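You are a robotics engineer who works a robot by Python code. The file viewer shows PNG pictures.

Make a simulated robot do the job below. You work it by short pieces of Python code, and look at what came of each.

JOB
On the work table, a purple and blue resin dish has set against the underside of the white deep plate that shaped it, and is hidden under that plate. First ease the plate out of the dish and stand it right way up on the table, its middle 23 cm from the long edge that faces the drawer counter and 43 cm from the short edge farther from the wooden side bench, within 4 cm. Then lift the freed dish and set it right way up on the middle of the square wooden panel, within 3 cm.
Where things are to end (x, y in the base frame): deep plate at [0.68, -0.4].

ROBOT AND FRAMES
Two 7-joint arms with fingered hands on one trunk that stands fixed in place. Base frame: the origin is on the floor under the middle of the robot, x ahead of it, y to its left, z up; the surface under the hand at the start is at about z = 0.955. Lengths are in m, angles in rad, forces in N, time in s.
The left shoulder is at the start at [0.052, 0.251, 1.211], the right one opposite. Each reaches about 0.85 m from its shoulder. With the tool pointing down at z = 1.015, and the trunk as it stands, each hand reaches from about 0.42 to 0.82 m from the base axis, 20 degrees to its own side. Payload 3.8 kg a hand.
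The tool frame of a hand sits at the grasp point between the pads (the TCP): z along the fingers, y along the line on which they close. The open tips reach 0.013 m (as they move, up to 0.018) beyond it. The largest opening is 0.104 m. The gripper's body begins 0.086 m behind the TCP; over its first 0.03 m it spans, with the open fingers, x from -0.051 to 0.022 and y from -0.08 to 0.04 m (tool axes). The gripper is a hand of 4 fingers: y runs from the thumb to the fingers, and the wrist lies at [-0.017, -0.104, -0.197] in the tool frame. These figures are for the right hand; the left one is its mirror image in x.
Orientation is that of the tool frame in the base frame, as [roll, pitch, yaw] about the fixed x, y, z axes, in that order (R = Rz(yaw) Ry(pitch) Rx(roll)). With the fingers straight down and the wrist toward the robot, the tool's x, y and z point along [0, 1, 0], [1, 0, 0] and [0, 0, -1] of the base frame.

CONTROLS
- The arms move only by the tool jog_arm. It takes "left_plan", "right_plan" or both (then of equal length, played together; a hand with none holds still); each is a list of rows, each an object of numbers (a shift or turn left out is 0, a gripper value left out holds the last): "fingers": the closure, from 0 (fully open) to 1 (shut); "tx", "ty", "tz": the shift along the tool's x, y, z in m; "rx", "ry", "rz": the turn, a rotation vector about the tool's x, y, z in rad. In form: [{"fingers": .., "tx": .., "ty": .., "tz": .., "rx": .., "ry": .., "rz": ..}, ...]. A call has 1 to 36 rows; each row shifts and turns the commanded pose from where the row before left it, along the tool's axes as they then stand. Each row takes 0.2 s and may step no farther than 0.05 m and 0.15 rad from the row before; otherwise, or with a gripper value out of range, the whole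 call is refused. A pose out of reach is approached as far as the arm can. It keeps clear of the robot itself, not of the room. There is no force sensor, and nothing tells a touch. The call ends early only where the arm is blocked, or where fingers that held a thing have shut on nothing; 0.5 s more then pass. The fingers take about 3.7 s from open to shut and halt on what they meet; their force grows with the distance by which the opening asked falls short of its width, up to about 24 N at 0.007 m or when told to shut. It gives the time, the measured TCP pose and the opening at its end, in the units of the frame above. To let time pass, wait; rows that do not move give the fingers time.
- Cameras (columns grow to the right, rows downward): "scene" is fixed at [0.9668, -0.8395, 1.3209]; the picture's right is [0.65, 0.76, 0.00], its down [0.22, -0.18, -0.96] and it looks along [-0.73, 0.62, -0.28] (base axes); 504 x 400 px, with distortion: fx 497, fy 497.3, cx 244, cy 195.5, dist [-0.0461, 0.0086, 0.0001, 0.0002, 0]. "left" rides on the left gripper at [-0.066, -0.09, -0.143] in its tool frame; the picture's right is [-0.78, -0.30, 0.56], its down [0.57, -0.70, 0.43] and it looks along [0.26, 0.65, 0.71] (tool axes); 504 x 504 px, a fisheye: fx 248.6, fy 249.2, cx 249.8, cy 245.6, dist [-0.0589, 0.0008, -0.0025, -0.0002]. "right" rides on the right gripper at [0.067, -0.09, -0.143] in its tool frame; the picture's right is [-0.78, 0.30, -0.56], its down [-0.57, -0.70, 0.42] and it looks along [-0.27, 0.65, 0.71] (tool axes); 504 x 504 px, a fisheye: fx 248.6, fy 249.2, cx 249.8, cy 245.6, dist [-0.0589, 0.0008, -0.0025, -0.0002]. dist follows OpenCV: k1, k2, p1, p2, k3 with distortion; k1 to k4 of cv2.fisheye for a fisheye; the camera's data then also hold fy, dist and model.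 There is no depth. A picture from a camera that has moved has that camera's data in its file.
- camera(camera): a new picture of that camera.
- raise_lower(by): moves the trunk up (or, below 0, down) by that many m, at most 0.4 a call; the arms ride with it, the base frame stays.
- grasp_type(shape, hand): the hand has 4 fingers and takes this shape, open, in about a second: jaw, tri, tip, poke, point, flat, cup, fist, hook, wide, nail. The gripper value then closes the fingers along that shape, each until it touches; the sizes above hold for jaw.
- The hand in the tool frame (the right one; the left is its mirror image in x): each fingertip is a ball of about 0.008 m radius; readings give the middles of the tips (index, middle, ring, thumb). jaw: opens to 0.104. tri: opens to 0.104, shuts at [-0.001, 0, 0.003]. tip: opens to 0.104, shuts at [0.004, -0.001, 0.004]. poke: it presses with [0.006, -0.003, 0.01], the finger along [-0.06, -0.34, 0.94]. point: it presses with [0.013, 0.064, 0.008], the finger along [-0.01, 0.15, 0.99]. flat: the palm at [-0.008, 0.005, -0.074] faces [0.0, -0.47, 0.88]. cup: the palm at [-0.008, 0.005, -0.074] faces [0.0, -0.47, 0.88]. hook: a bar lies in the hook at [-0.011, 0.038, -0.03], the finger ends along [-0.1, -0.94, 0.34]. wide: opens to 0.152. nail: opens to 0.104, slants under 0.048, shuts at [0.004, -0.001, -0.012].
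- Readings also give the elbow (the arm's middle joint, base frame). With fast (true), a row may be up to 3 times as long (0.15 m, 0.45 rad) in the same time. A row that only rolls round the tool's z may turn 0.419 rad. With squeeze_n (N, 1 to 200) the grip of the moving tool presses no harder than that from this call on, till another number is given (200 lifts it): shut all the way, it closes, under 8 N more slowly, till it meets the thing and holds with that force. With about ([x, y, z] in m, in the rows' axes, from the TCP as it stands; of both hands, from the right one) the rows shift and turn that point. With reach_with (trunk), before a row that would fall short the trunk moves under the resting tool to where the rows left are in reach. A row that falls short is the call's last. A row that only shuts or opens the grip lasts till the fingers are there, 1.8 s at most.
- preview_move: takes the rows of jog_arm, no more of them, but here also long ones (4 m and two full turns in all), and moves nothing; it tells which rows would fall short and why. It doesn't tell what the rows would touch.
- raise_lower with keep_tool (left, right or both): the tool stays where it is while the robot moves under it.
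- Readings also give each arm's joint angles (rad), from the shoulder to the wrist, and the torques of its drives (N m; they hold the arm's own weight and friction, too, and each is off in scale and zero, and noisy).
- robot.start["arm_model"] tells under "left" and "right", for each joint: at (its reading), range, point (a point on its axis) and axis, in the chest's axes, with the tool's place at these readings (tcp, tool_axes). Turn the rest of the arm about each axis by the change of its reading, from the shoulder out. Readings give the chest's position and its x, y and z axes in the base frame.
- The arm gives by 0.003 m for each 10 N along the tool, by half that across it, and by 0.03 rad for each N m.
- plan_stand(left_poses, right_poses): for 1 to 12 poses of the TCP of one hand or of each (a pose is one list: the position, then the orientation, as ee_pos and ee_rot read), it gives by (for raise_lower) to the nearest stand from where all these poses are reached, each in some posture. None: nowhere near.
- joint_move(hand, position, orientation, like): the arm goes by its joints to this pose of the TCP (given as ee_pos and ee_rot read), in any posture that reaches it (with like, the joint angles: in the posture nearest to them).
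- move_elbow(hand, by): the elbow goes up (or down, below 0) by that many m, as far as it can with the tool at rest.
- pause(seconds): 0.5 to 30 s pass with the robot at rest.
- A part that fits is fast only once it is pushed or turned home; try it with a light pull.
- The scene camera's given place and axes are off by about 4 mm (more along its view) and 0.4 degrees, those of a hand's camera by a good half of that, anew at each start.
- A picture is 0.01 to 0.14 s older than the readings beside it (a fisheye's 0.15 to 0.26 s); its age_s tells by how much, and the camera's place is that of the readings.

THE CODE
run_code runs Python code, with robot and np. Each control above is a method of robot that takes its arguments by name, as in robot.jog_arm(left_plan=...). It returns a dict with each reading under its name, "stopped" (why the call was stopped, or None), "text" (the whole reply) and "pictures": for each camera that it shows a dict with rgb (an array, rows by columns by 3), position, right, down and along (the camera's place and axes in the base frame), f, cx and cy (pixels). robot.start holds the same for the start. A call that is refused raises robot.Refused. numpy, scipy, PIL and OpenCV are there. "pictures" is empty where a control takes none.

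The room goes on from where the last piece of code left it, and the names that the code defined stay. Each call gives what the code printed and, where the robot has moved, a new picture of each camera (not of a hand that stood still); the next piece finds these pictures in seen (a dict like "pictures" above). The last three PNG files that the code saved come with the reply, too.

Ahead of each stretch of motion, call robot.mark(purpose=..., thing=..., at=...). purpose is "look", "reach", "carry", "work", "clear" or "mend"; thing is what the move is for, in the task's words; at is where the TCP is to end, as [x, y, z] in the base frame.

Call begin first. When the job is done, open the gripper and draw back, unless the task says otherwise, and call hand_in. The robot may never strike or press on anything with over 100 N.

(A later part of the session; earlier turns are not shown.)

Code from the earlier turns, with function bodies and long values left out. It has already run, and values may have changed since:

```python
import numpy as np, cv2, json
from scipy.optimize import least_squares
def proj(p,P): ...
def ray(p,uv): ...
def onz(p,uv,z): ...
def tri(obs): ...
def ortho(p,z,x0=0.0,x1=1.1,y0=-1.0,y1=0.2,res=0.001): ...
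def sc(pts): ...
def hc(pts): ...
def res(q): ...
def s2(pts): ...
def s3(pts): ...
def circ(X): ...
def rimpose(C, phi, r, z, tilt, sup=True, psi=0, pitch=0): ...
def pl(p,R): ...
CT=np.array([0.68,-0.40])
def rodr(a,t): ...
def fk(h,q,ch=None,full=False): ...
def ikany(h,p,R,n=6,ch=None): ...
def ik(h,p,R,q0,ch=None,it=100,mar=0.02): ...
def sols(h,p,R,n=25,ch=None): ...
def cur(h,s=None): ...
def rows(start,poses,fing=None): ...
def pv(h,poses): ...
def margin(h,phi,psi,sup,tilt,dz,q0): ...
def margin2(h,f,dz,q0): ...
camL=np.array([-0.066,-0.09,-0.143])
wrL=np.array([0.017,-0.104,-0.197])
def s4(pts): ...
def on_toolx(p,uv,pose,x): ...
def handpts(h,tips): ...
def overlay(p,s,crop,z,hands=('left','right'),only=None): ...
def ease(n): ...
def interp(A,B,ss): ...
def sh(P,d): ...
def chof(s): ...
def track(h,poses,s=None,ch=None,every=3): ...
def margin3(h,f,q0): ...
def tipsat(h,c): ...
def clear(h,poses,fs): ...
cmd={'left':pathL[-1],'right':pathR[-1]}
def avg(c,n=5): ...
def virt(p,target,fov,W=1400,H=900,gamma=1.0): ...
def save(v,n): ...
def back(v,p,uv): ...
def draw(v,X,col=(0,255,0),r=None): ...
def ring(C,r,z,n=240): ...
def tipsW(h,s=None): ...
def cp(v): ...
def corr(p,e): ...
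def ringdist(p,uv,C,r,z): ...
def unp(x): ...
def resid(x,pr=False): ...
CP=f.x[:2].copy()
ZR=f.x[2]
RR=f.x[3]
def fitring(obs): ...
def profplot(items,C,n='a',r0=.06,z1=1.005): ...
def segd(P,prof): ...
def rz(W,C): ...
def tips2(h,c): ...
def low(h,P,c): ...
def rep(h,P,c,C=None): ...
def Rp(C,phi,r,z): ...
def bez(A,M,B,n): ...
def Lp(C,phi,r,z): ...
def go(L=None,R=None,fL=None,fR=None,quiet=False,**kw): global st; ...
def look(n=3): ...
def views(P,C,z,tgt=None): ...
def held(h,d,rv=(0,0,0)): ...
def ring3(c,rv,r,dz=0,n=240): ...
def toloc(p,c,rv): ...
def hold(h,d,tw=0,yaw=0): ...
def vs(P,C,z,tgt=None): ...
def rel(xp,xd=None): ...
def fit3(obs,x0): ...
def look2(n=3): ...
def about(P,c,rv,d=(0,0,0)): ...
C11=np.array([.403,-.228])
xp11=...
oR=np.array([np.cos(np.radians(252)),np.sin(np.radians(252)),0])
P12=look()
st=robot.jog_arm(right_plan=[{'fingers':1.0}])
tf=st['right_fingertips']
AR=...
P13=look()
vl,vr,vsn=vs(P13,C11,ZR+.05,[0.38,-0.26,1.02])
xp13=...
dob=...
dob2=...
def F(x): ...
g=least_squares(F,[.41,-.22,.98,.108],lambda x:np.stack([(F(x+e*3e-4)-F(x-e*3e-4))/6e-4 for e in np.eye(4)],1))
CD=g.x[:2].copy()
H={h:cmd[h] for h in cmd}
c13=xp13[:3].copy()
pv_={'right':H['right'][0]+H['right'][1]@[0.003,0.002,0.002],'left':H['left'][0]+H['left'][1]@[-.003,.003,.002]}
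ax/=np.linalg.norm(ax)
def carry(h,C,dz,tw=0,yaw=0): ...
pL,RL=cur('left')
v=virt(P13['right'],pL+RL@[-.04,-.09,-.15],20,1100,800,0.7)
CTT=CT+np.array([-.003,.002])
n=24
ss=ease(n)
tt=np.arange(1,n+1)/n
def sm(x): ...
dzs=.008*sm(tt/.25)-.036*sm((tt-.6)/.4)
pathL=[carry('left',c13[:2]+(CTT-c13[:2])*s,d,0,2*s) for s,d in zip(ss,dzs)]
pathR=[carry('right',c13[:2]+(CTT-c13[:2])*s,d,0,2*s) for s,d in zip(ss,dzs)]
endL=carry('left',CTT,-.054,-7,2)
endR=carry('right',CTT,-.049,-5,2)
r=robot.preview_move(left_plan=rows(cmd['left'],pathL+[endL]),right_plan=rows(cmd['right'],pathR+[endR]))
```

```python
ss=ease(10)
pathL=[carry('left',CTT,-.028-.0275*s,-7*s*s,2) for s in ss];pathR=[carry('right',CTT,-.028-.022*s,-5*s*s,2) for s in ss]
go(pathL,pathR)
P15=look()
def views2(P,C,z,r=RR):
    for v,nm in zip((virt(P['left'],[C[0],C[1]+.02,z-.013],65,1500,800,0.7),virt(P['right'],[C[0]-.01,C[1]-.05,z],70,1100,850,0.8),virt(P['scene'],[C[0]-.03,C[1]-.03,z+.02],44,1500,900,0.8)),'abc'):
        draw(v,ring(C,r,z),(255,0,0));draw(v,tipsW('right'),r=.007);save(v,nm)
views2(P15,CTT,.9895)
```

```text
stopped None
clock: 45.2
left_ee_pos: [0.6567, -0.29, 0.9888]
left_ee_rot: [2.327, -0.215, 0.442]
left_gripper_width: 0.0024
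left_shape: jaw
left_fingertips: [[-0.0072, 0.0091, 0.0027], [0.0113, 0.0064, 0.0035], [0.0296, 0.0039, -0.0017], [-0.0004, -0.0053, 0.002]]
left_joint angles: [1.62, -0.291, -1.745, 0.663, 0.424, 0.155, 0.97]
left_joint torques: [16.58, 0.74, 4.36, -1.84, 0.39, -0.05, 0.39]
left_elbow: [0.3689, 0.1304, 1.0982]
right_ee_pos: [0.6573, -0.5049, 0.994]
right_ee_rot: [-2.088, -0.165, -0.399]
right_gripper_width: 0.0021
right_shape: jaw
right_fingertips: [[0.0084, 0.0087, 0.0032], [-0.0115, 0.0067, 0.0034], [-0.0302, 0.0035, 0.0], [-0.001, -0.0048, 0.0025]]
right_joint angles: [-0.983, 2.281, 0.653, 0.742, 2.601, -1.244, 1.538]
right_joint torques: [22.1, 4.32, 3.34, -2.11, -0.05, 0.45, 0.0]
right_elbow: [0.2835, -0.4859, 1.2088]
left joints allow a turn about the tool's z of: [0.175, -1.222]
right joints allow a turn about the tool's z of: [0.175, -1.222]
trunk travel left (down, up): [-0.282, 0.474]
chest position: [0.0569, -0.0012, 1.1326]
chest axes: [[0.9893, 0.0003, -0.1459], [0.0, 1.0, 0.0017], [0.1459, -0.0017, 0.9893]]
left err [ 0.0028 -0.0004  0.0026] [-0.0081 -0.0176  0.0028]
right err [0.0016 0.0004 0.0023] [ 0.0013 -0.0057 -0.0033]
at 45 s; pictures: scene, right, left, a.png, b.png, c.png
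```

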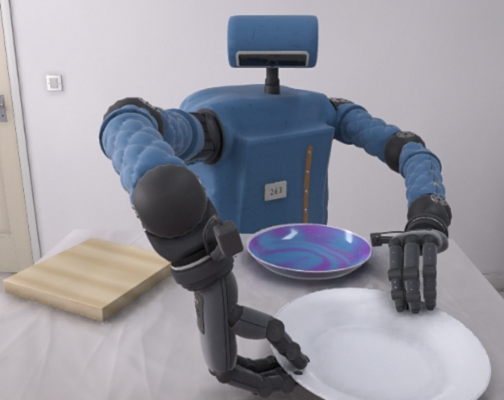

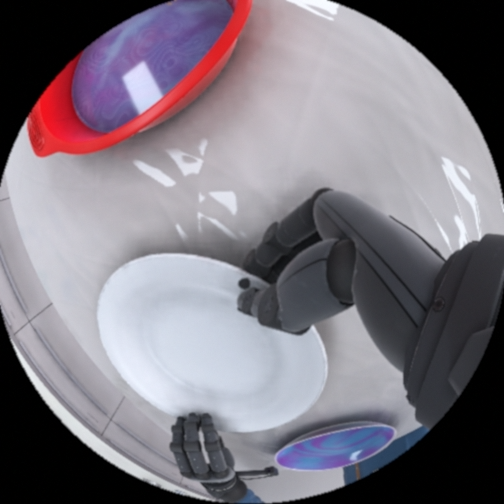

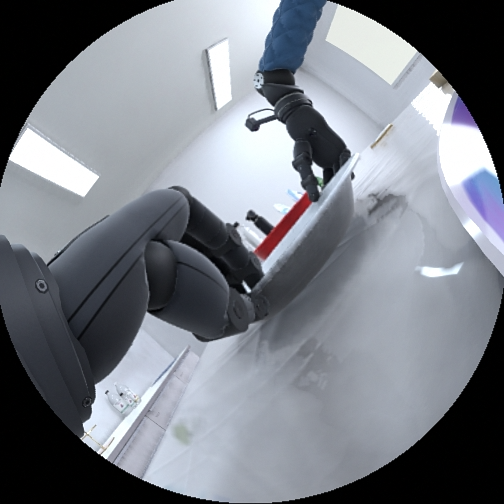

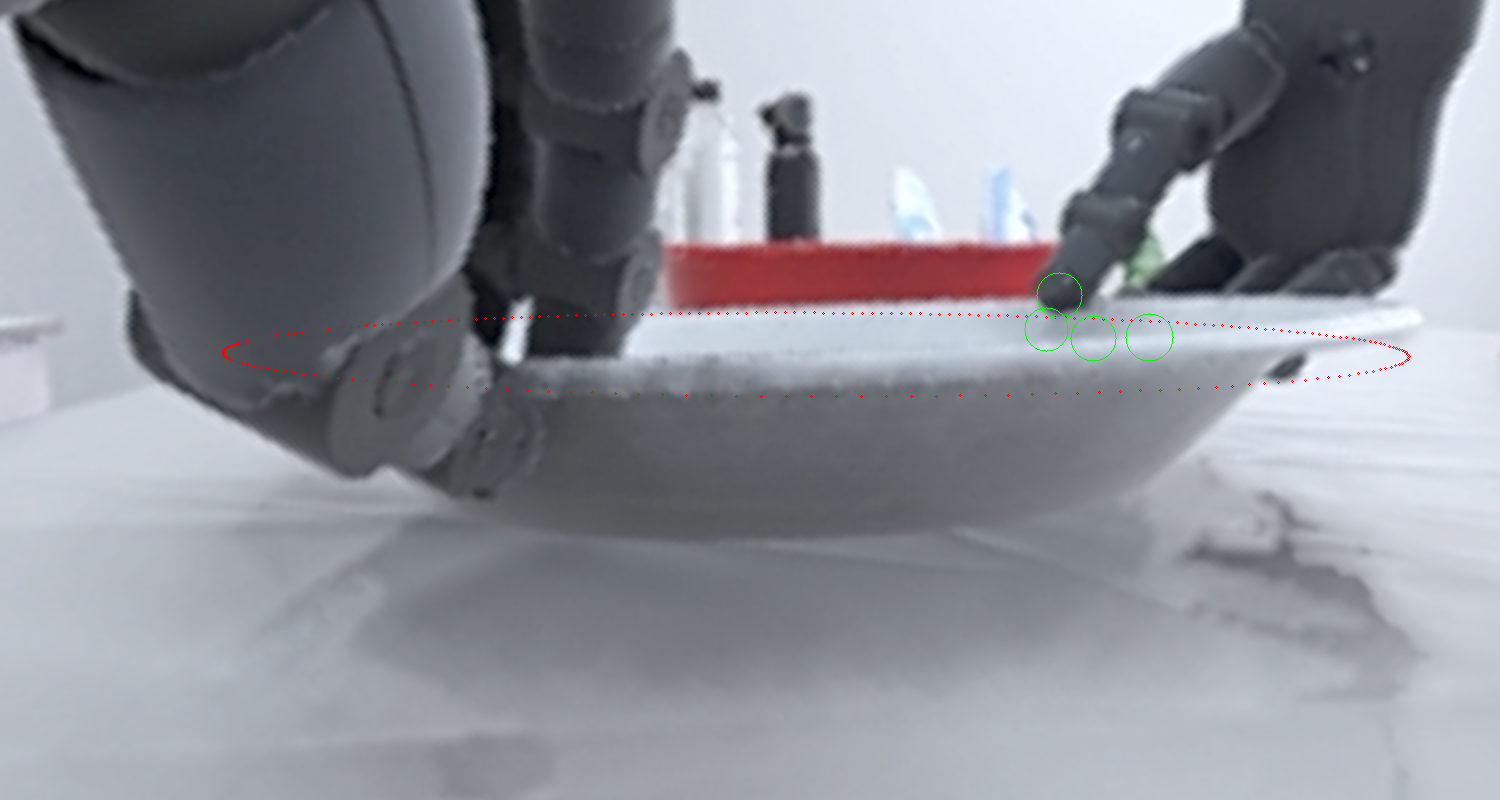

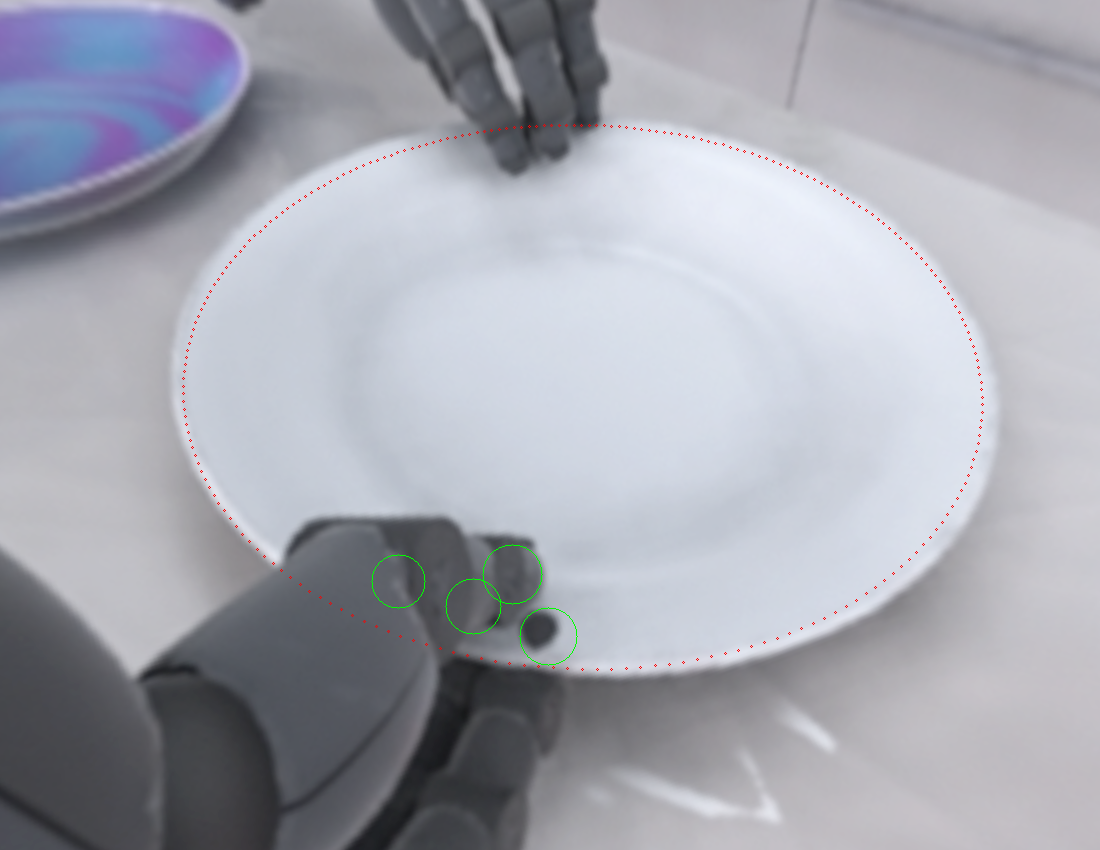

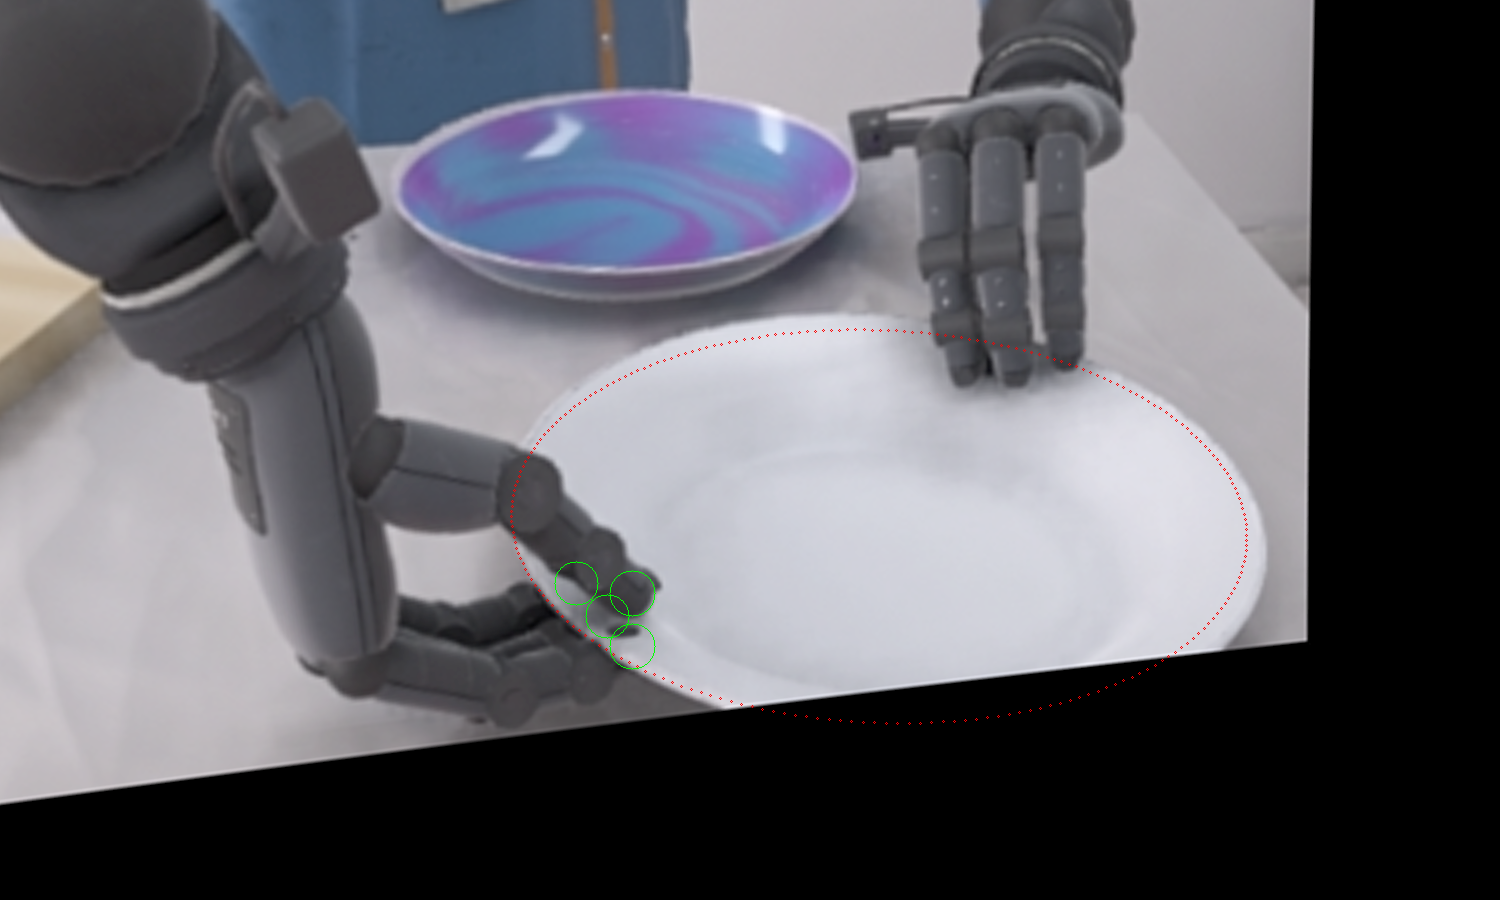

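```python
robot.mark(purpose='clear',thing='white deep plate',at=[0.645,-0.55,0.995])
AL,AR=cmd['left'],cmd['right']
go([sh(AL,[0,0,.003*s]) for s in (.3,.6,.9,1,1)],[sh(AR,[0,0,.001*s]) for s in (0,.3,.6,1,1)],[.95,.91,.87,.83,.82],[.95,.91,.87,.83,.83])
P16=look();views2(P16,CTT,.9895)
for h in cmd:print(h,rz(tipsW(h),CTT).T)
```

```text
stopped None
clock: 48.3
left_ee_pos: [0.6566, -0.29, 0.9902]
left_ee_rot: [2.34, -0.2, 0.436]
left_gripper_width: 0.0193
left_shape: jaw
left_fingertips: [[-0.0081, 0.0176, 0.0042], [0.0109, 0.0171, 0.0044], [0.0309, 0.0176, 0.0007], [0.0007, -0.0174, 0.0022]]
left_joint angles: [1.644, -0.283, -1.772, 0.684, 0.436, 0.148, 1.009]
left_joint torques: [18.36, -0.23, 6.9, -1.64, 0.18, 0.43, -0.06]
left_elbow: [0.3764, 0.1322, 1.1044]
right_ee_pos: [0.6573, -0.5049, 0.9945]
right_ee_rot: [-2.087, -0.163, -0.398]
right_gripper_width: 0.0173
right_shape: jaw
right_fingertips: [[0.0085, 0.0173, 0.0044], [-0.0108, 0.0164, 0.004], [-0.0305, 0.017, 0.0012], [0.0006, -0.0184, 0.0025]]
right_joint angles: [-0.974, 2.278, 0.649, 0.75, 2.595, -1.246, 1.541]
right_joint torques: [22.31, 4.96, 4.75, -2.84, 0.39, 0.22, -0.1]
right_elbow: [0.283, -0.4853, 1.2076]
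left joints allow a turn about the tool's z of: [0.175, -1.222]
right joints allow a turn about the tool's z of: [0.175, -1.222]
trunk travel left (down, up): [-0.282, 0.474]
chest position: [0.0579, -0.0023, 1.1326]
chest axes: [[0.9892, 0.0003, -0.1468], [0.0, 1.0, 0.0021], [0.1468, -0.002, 0.9892]]
left err [ 0.0027 -0.0004  0.001 ] [-0.003   0.0014 -0.0005]
right err [0.0016 0.0004 0.0018] [ 0.003  -0.0043 -0.0022]
left [[0.0929 0.0983 0.1087 0.121 ]
 [0.9981 1.0014 1.0083 0.9766]]
right [[0.1161 0.1118 0.1136 0.0973]
 [0.9789 0.9767 0.9744 1.0092]]
at 48 s; pictures: scene, right, left, a.png, b.png, c.png
```

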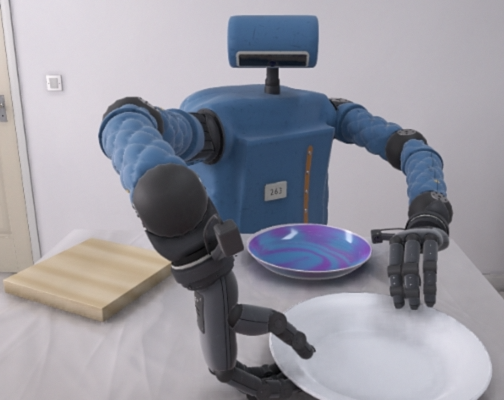

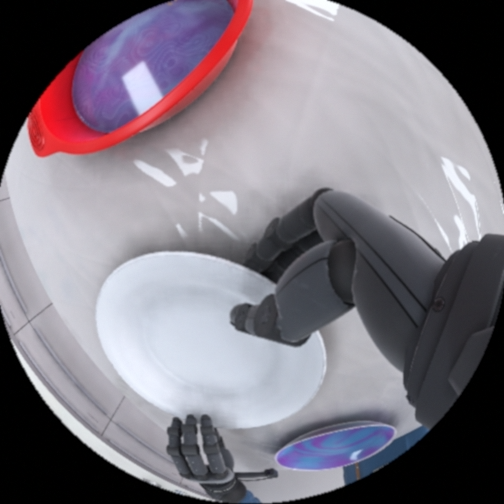

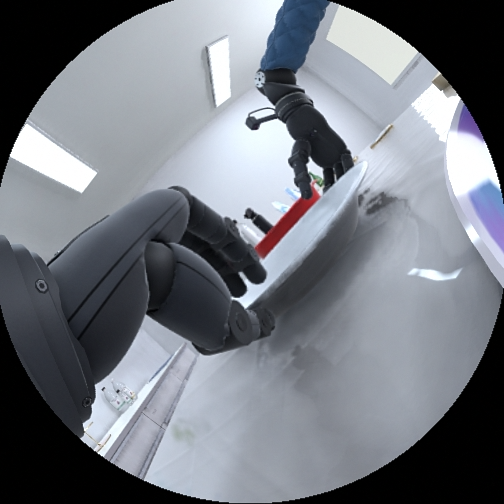

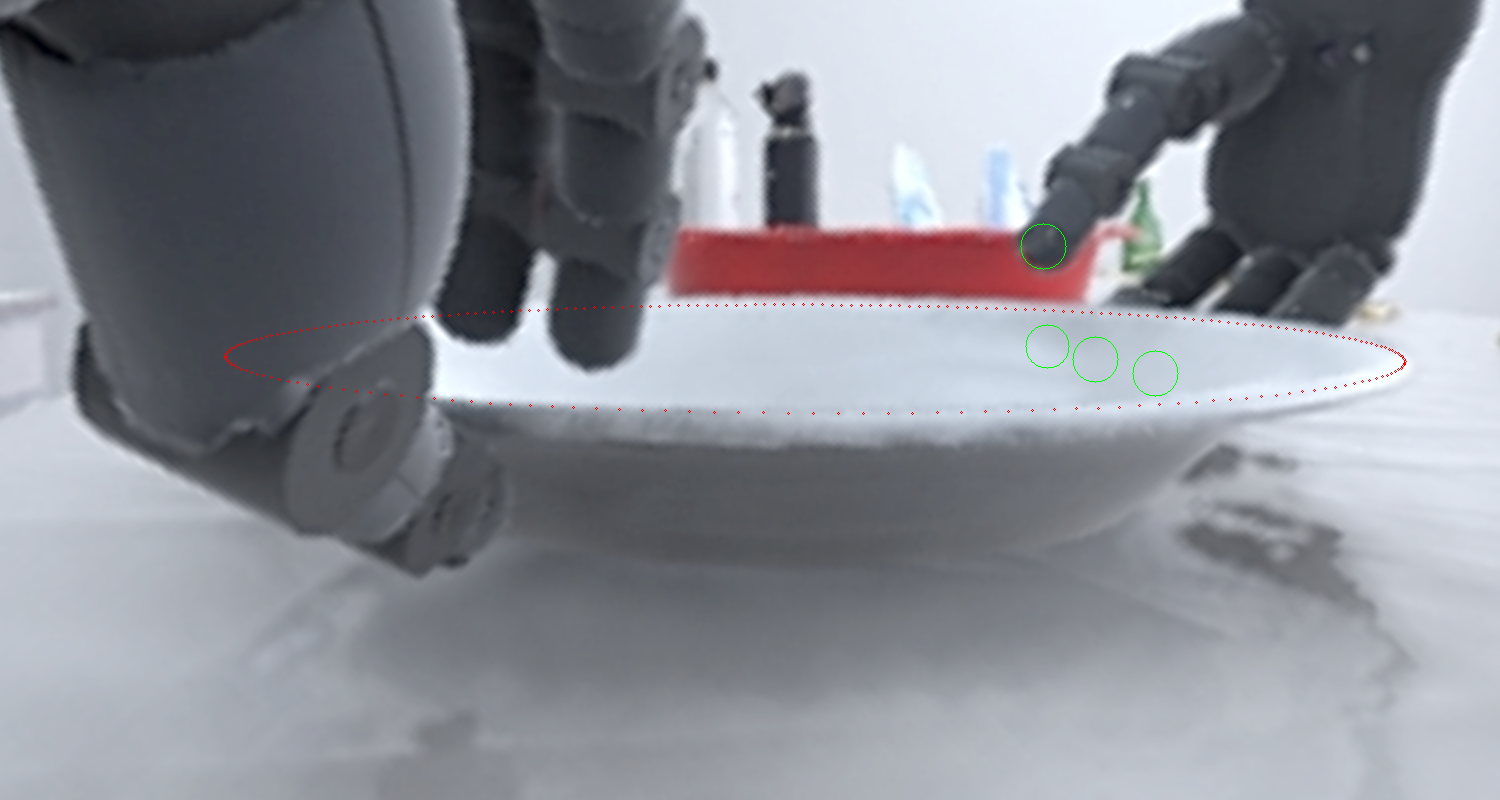

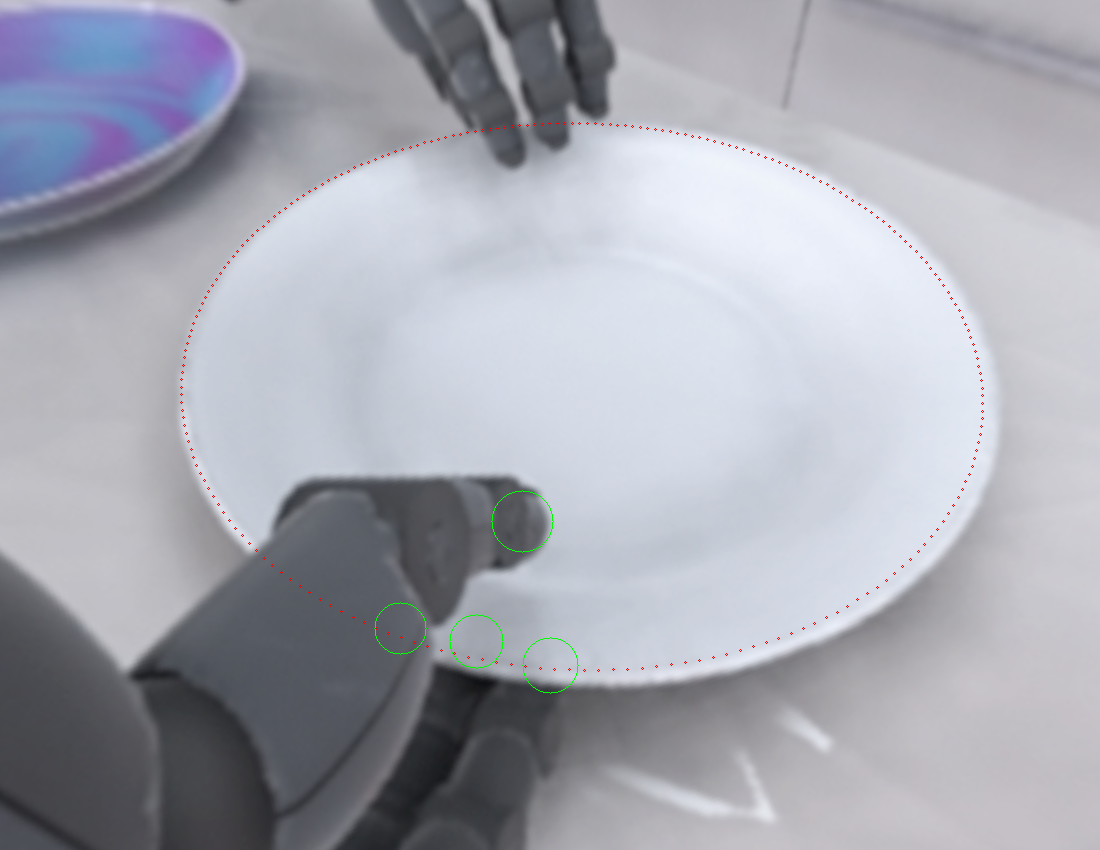

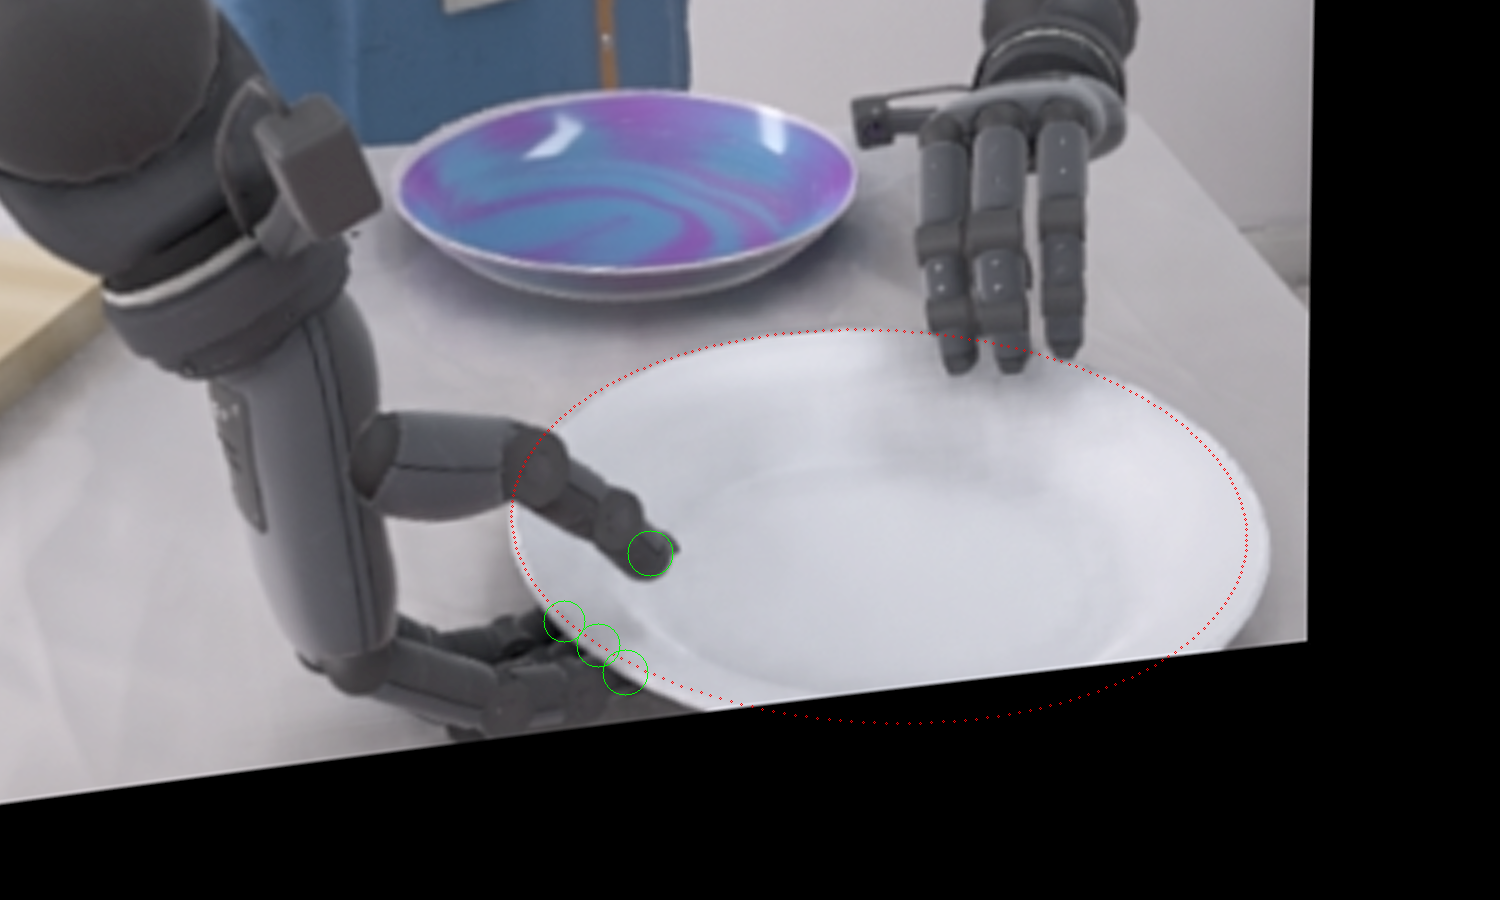

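```python
CPL=np.array([.680,-.397])
vs_=virt(P16['scene'],[*CD,.975],19,1300,600,0.8);vr_=virt(P16['right'],[*CD,.975],34,1300,700,0.8)
for v,nm in ((vs_,'a'),(vr_,'b')):
    w=cp(v);draw(w,ring(CD,.1096,.9837),(255,0,0));draw(w,ring(CD,.087,.956,100),(0,255,255));save(w,nm)
vl12=virt(P12['left'],[C11[0],C11[1]+.02,ZR+.02-.013],65,1500,800,0.7)
profplot([(vl12,[(218,492),(250,535),(290,577),(330,615),(380,645),(500,682),(750,700)],(160,0,160),0),(vl12,[(1272,492),(1235,540),(1195,585),(1160,615),(1100,650),(1000,679)],(0,120,0),0),(vl12,[(750,575),(400,557),(1100,552)],(255,0,0),0)],CD,'c')
CW=np.array([(0.2949+0.1957)/2,(-0.4159-0.6793)/2]);print(CW)
def Dp(C,phi,r,z,tilt=45): return rimpose(C,phi,r,z,tilt,True,0,0)
for phi in (260,270,280):
    q,e=ik('right',*Dp(CD,phi,.103,.978),st['right_joint angles'],chof(st));print(phi,q,e)
    for t in (45,25):
      for ph2 in (240,255,270): print('   ',t,ph2,ik('right',*Dp(CW,ph2,.103,1.0,t),[0.76,2.18,-.56,2.3,2.15,-.9,2.3],chof(st)))
```

```text
[ 0.2453 -0.5476]
260 [-0.0125  1.9799  0.1519  2.2208  1.9864 -1.213   2.3887] 0.00010046169700148662
    45 240 (array([ 1.0459,  2.3521, -1.2314,  1.7306,  2.1437, -1.358 ,  1.4734]), np.float64(6.616830718283525e-05))
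    45 255 (array([ 0.9934,  2.2224, -1.1461,  1.5972,  2.1194, -1.4334,  1.2406]), np.float64(5.923253905852799e-07))
    45 270 (array([ 0.9188,  2.1006, -1.0267,  1.488 ,  2.078 , -1.5063,  1.0272]), np.float64(2.4226010702834484e-05))
    25 240 (array([ 1.1999,  2.2515, -1.3854,  1.4842,  2.3845, -1.5163,  1.2657]), np.float64(1.5120331231416294e-05))
    25 255 (array([ 1.0975,  2.0719, -1.2655,  1.288 ,  2.3414, -1.6599,  1.0537]), np.float64(0.0001765738377032718))
    25 270 (array([ 0.9619,  1.8979, -1.0563,  1.1158,  2.2305, -1.8087,  0.8648]), np.float64(3.1272013056766424e-05))
270 [-0.1605  2.031   0.2563  2.1119  2.0375 -1.2063  2.1528] 1.3406968858302283e-05
    45 240 (array([ 1.0459,  2.3521, -1.2314,  1.7306,  2.1437, -1.358 ,  1.4734]), np.float64(6.616830718283525e-05))
    45 255 (array([ 0.9934,  2.2224, -1.1461,  1.5972,  2.1194, -1.4334,  1.2406]), np.float64(5.923253905852799e-07))
    45 270 (array([ 0.9188,  2.1006, -1.0267,  1.488 ,  2.078 , -1.5063,  1.0272]), np.float64(2.4226010702834484e-05))
    25 240 (array([ 1.1999,  2.2515, -1.3854,  1.4842,  2.3845, -1.5163,  1.2657]), np.float64(1.5120331231416294e-05))
    25 255 (array([ 1.0975,  2.0719, -1.2655,  1.288 ,  2.3414, -1.6599,  1.0537]), np.float64(0.0001765738377032718))
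    25 270 (array([ 0.9619,  1.8979, -1.0563,  1.1158,  2.2305, -1.8087,  0.8648]), np.float64(3.1272013056766424e-05))
280 [-0.2959  2.0946  0.3495  2.0038  2.091  -1.2038  1.9276] 1.062564936372617e-06
    45 240 (array([ 1.0459,  2.3521, -1.2314,  1.7306,  2.1437, -1.358 ,  1.4734]), np.float64(6.616830718283525e-05))
    45 255 (array([ 0.9934,  2.2224, -1.1461,  1.5972,  2.1194, -1.4334,  1.2406]), np.float64(5.923253905852799e-07))
    45 270 (array([ 0.9188,  2.1006, -1.0267,  1.488 ,  2.078 , -1.5063,  1.0272]), np.float64(2.4226010702834484e-05))
    25 240 (array([ 1.1999,  2.2515, -1.3854,  1.4842,  2.3845, -1.5163,  1.2657]), np.float64(1.5120331231416294e-05))
    25 255 (array([ 1.0975,  2.0719, -1.2655,  1.288 ,  2.3414, -1.6599,  1.0537]), np.float64(0.0001765738377032718))
    25 270 (array([ 0.9619,  1.8979, -1.0563,  1.1158,  2.2305, -1.8087,  0.8648]), np.float64(3.1272013056766424e-05))
at 48 s; pictures: a.png, b.png, c.png
```

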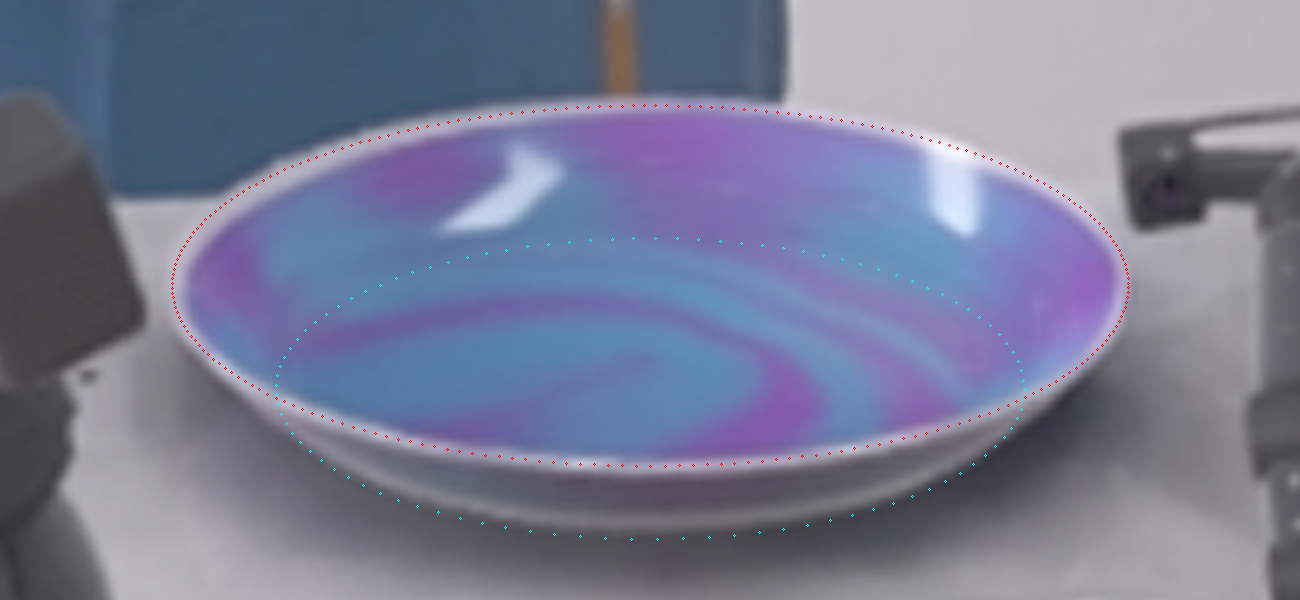

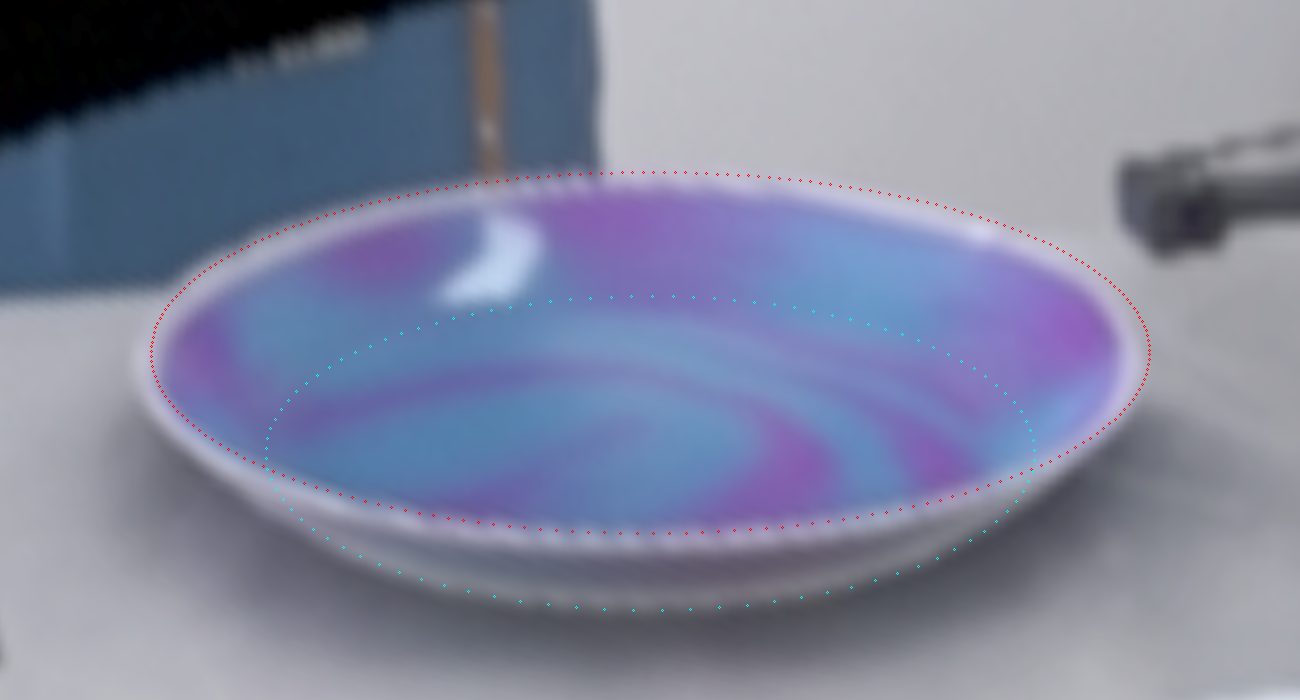

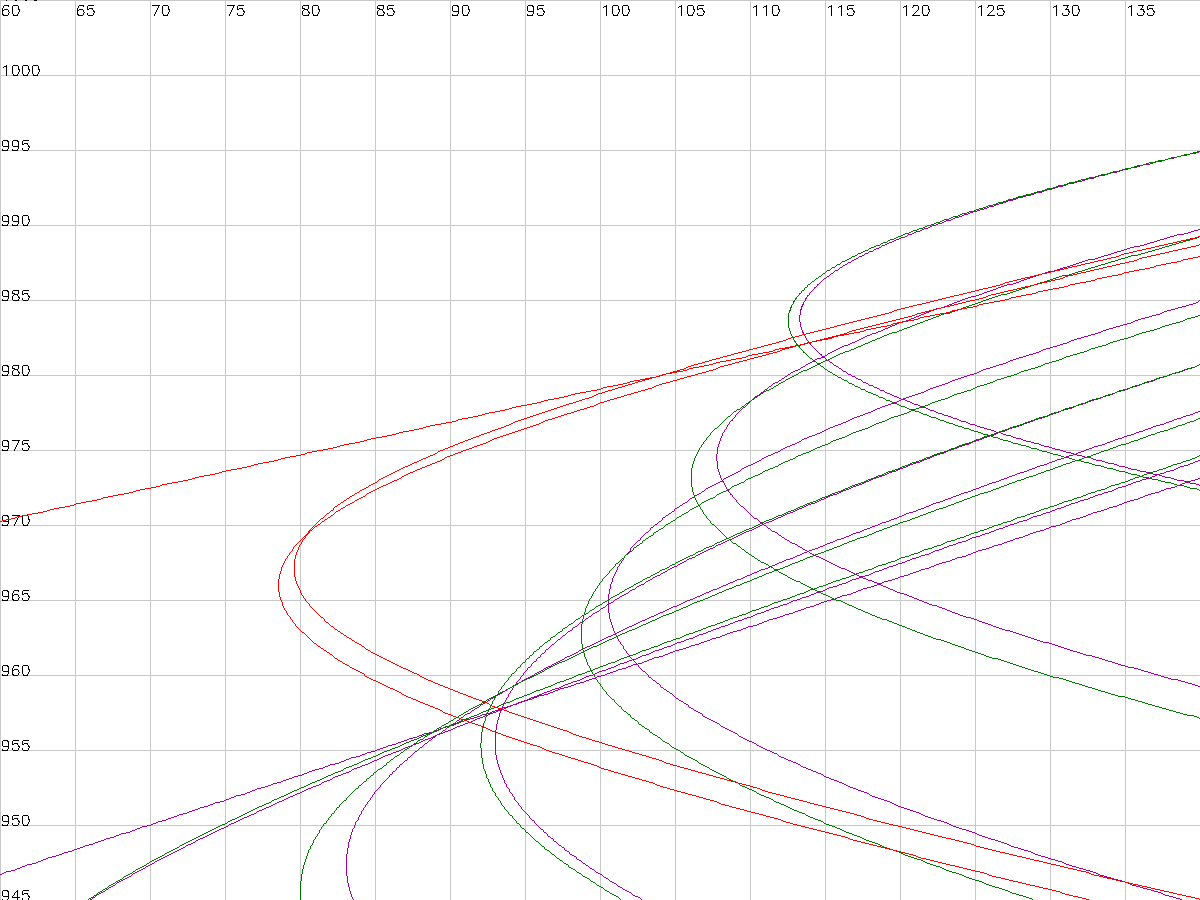

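```python
from scipy.interpolate import CubicSpline,PchipInterpolator
CD=np.array([.4135,-.2232])
PROF2=np.array([[0,.957],[.078,.957],[.100,.9815],[.107,.9865],[.1225,.990]])
DPROF=np.array([[0,.957],[.084,.957],[.0925,.9615],[.0995,.9692],[.1095,.9833]])
def spline(P0_,way,knots,rot_from):
    X=np.array([P0_[0]]+[w[0] if isinstance(w,tuple) else w for w in way]);k=np.r_[0,knots];n=knots[-1]
    f=PchipInterpolator(np.r_[-1,k,n+1],np.vstack([X[0],X,X[-1]]));t=np.arange(1,n+1)
    Rs=interp(P0_,way[-1],sm((t-rot_from)/(n-rot_from)))
    return [(f(i),R[1]) for i,R in zip(t,Rs)]
def chk(h,path,c):
    for i,P in enumerate(path):
        t=tips2(h,c);cs_,rs=handpts(h,t);cs_=np.vstack([cs_,t[1]+[0,.0255,-.036]]);rs=np.r_[rs,.0085];rs[rs==.008]=.007;rs[-2]=.017
        W=P[0]+cs_@P[1].T
        print(h,i,P[0],'plate',round((segd(rz(W,CPL),PROF2)-rs-.002).min()*1000),'dish',round((segd(rz(W,CD),DPROF)-rs-.002).min()*1000),'table',round(((W[:,2]-rs).min()-.955)*1000))
AL,AR=cmd['left'],cmd['right']
oR=np.array([np.cos(np.radians(252)),np.sin(np.radians(252)),0]);oL=np.array([np.cos(np.radians(102)),np.sin(np.radians(102)),0])
PHI=272
preD=Dp(CD,PHI,.128,1.006)
pathR=spline(AR,[AR[0]+oR*.027+[0,0,.001],AR[0]+oR*.045+[-.035,0.01,.018],np.array([.48,-.44,1.03]),preD],[4,7,14,21],4)
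park=(np.array([.51,-.05,1.06]),Lp(CP,92,.1,1)[1])
pathL=spline(AL,[AL[0]+oL*.022+[0,0,.006],AL[0]+oL*.06+[0,0,.03],park],[4,8,21],5)
chk('right',pathR,.83);chk('left',pathL[:12],.82)
r=robot.preview_move(left_plan=rows(cmd['left'],pathL+[park]*4),right_plan=rows(cmd['right'],pathR+[Dp(CD,PHI,.103,.977),Dp(CD,PHI,.103,1.05,28),Dp(CW,275,.103,1.04,28),Dp(CW,275,.103,1.0,45)]));print(r['text'])
```

```text
right 0 [ 0.6551 -0.5086  0.9928] plate 3 dish 235 table 7
right 1 [ 0.6534 -0.5164  0.9929] plate 5 dish 240 table 7
right 2 [ 0.6507 -0.525   0.9933] plate 8 dish 246 table 7
right 3 [ 0.6473 -0.5309  0.9937] plate 8 dish 249 table 8
right 4 [ 0.6385 -0.5343  0.9975] plate 14 dish 247 table 12
right 5 [ 0.6232 -0.537   1.0047] plate 24 dish 241 table 19
right 6 [ 0.6068 -0.5381  1.0107] plate 32 dish 235 table 26
right 7 [ 0.59   -0.5343  1.0146] plate 37 dish 225 table 31
right 8 [ 0.571  -0.5241  1.0185] plate 40 dish 209 table 36
right 9 [ 0.5507 -0.5093  1.0221] plate 43 dish 189 table 41
right 10 [ 0.5304 -0.4916  1.0253] plate 48 dish 168 table 45
right 11 [ 0.5111 -0.473   1.0278] plate 55 dish 147 table 49
right 12 [ 0.4939 -0.4552  1.0294] plate 63 dish 128 table 51
right 13 [ 0.48 -0.44  1.03] plate 71 dish 110 table 52
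right 14 [ 0.4678 -0.4253  1.0287] plate 79 dish 94 table 51
right 15 [ 0.4556 -0.4088  1.0252] plate 88 dish 76 table 48
right 16 [ 0.4439 -0.392   1.0206] plate 97 dish 59 table 43
right 17 [ 0.4336 -0.3763  1.0154] plate 105 dish 43 table 38
right 18 [ 0.4254 -0.3633  1.0108] plate 112 dish 32 table 34
right 19 [ 0.4199 -0.3544  1.0073] plate 116 dish 24 table 30
right 20 [ 0.418  -0.3511  1.006 ] plate 118 dish 20 table 29
left 0 [ 0.6535 -0.2875  0.9897] plate 6 dish 10 table 13
left 1 [ 0.6524 -0.2822  0.991 ] plate 5 dish 12 table 14
left 2 [ 0.6509 -0.2752  0.9929] plate 5 dish 15 table 16
left 3 [ 0.6493 -0.268   0.9952] plate 5 dish 18 table 18
left 4 [ 0.6479 -0.2604  0.9995] plate 8 dish 24 table 23
left 5 [ 0.6461 -0.2514  1.0062] plate 17 dish 32 table 29
left 6 [ 0.6441 -0.2414  1.0134] plate 29 dish 42 table 37
left 7 [ 0.6414 -0.2309  1.0192] plate 40 dish 52 table 42
left 8 [ 0.6367 -0.2186  1.0236] plate 52 dish 62 table 47
left 9 [ 0.6288 -0.2039  1.028 ] plate 67 dish 73 table 51
left 10 [ 0.6184 -0.1873  1.0325] plate 86 dish 86 table 56
left 11 [ 0.6061 -0.1694  1.0368] plate 106 dish 89 table 60
every row is in reach
left fingertips at the last pose, as now bent (base frame): [[0.506, -0.068, 1.067], [0.524, -0.062, 1.069], [0.542, -0.054, 1.074], [0.509, -0.04, 1.044]]
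right fingertips at the last pose, as now bent (base frame): [[0.262, -0.659, 0.987], [0.243, -0.66, 0.987], [0.224, -0.664, 0.989], [0.252, -0.635, 1.012]]
at 48 s; pictures: scene
```

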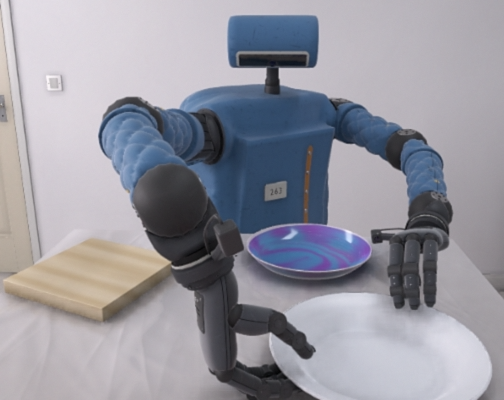

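```python
robot.mark(purpose='reach',thing='resin dish',at=[float(v) for v in Dp(CD,PHI,.103,.977)[0]])
go(pathL,pathR)
P17=look()
def views3(P,C,z,r=.1096):
    out=(virt(P['left'],[C[0],C[1],z],55,1300,800,0.7),virt(P['right'],[C[0]+.01,C[1]-.05,z],75,1100,950,0.8),virt(P['scene'],[C[0]-.02,C[1]-.04,z+.015],28,1500,800,0.8))
    for v,nm in zip(out,'abc'):
        w=cp(v);draw(w,ring(C,r,z),(255,0,0));draw(w,tipsW('right'),r=.007);save(w,nm)
    return out
vl,vr,vsn=views3(P17,CD,.9835)
```

```text
stopped None
clock: 53.3
left_ee_pos: [0.51, -0.0515, 1.0598]
left_ee_rot: [2.383, -0.125, 0.292]
left_gripper_width: 0.0194
left_shape: jaw
left_fingertips: [[-0.0081, 0.0176, 0.0042], [0.0109, 0.0171, 0.0044], [0.0309, 0.0176, 0.0007], [0.0007, -0.0174, 0.0022]]
left_joint angles: [1.902, 0.67, -1.792, 1.972, 0.524, -0.023, 1.021]
left_joint torques: [14.69, -1.2, 9.18, -1.86, 0.13, 0.54, 0.06]
left_elbow: [0.339, 0.4295, 1.1742]
right_ee_pos: [0.4157, -0.35, 1.0085]
right_ee_rot: [-2.356, 0.002, 0.032]
right_gripper_width: 0.0173
right_shape: jaw
right_fingertips: [[0.0085, 0.0173, 0.0044], [-0.0108, 0.0164, 0.004], [-0.0305, 0.017, 0.0012], [0.0006, -0.0184, 0.0025]]
right_joint angles: [-0.105, 1.939, 0.328, 2.042, 2.039, -1.396, 2.079]
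right_joint torques: [12.06, 8.32, 6.91, -1.19, 0.15, 0.19, -0.04]
right_elbow: [0.132, -0.5507, 1.2444]
left joints allow a turn about the tool's z of: [5.061, -2.793]
right joints allow a turn about the tool's z of: [1.571, -4.014]
trunk travel left (down, up): [-0.282, 0.474]
chest position: [0.0577, -0.0007, 1.1325]
chest axes: [[0.9893, 0.0002, -0.1459], [0.0, 1.0, 0.0009], [0.1459, -0.0009, 0.9893]]
left err [ 0.     -0.0015 -0.0002] [-0.0011  0.0002  0.0068]
right err [-0.0023  0.0011  0.0025] [ 0.0001  0.002  -0.0029]
at 53 s; pictures: scene, right, left, a.png, b.png, c.png
```

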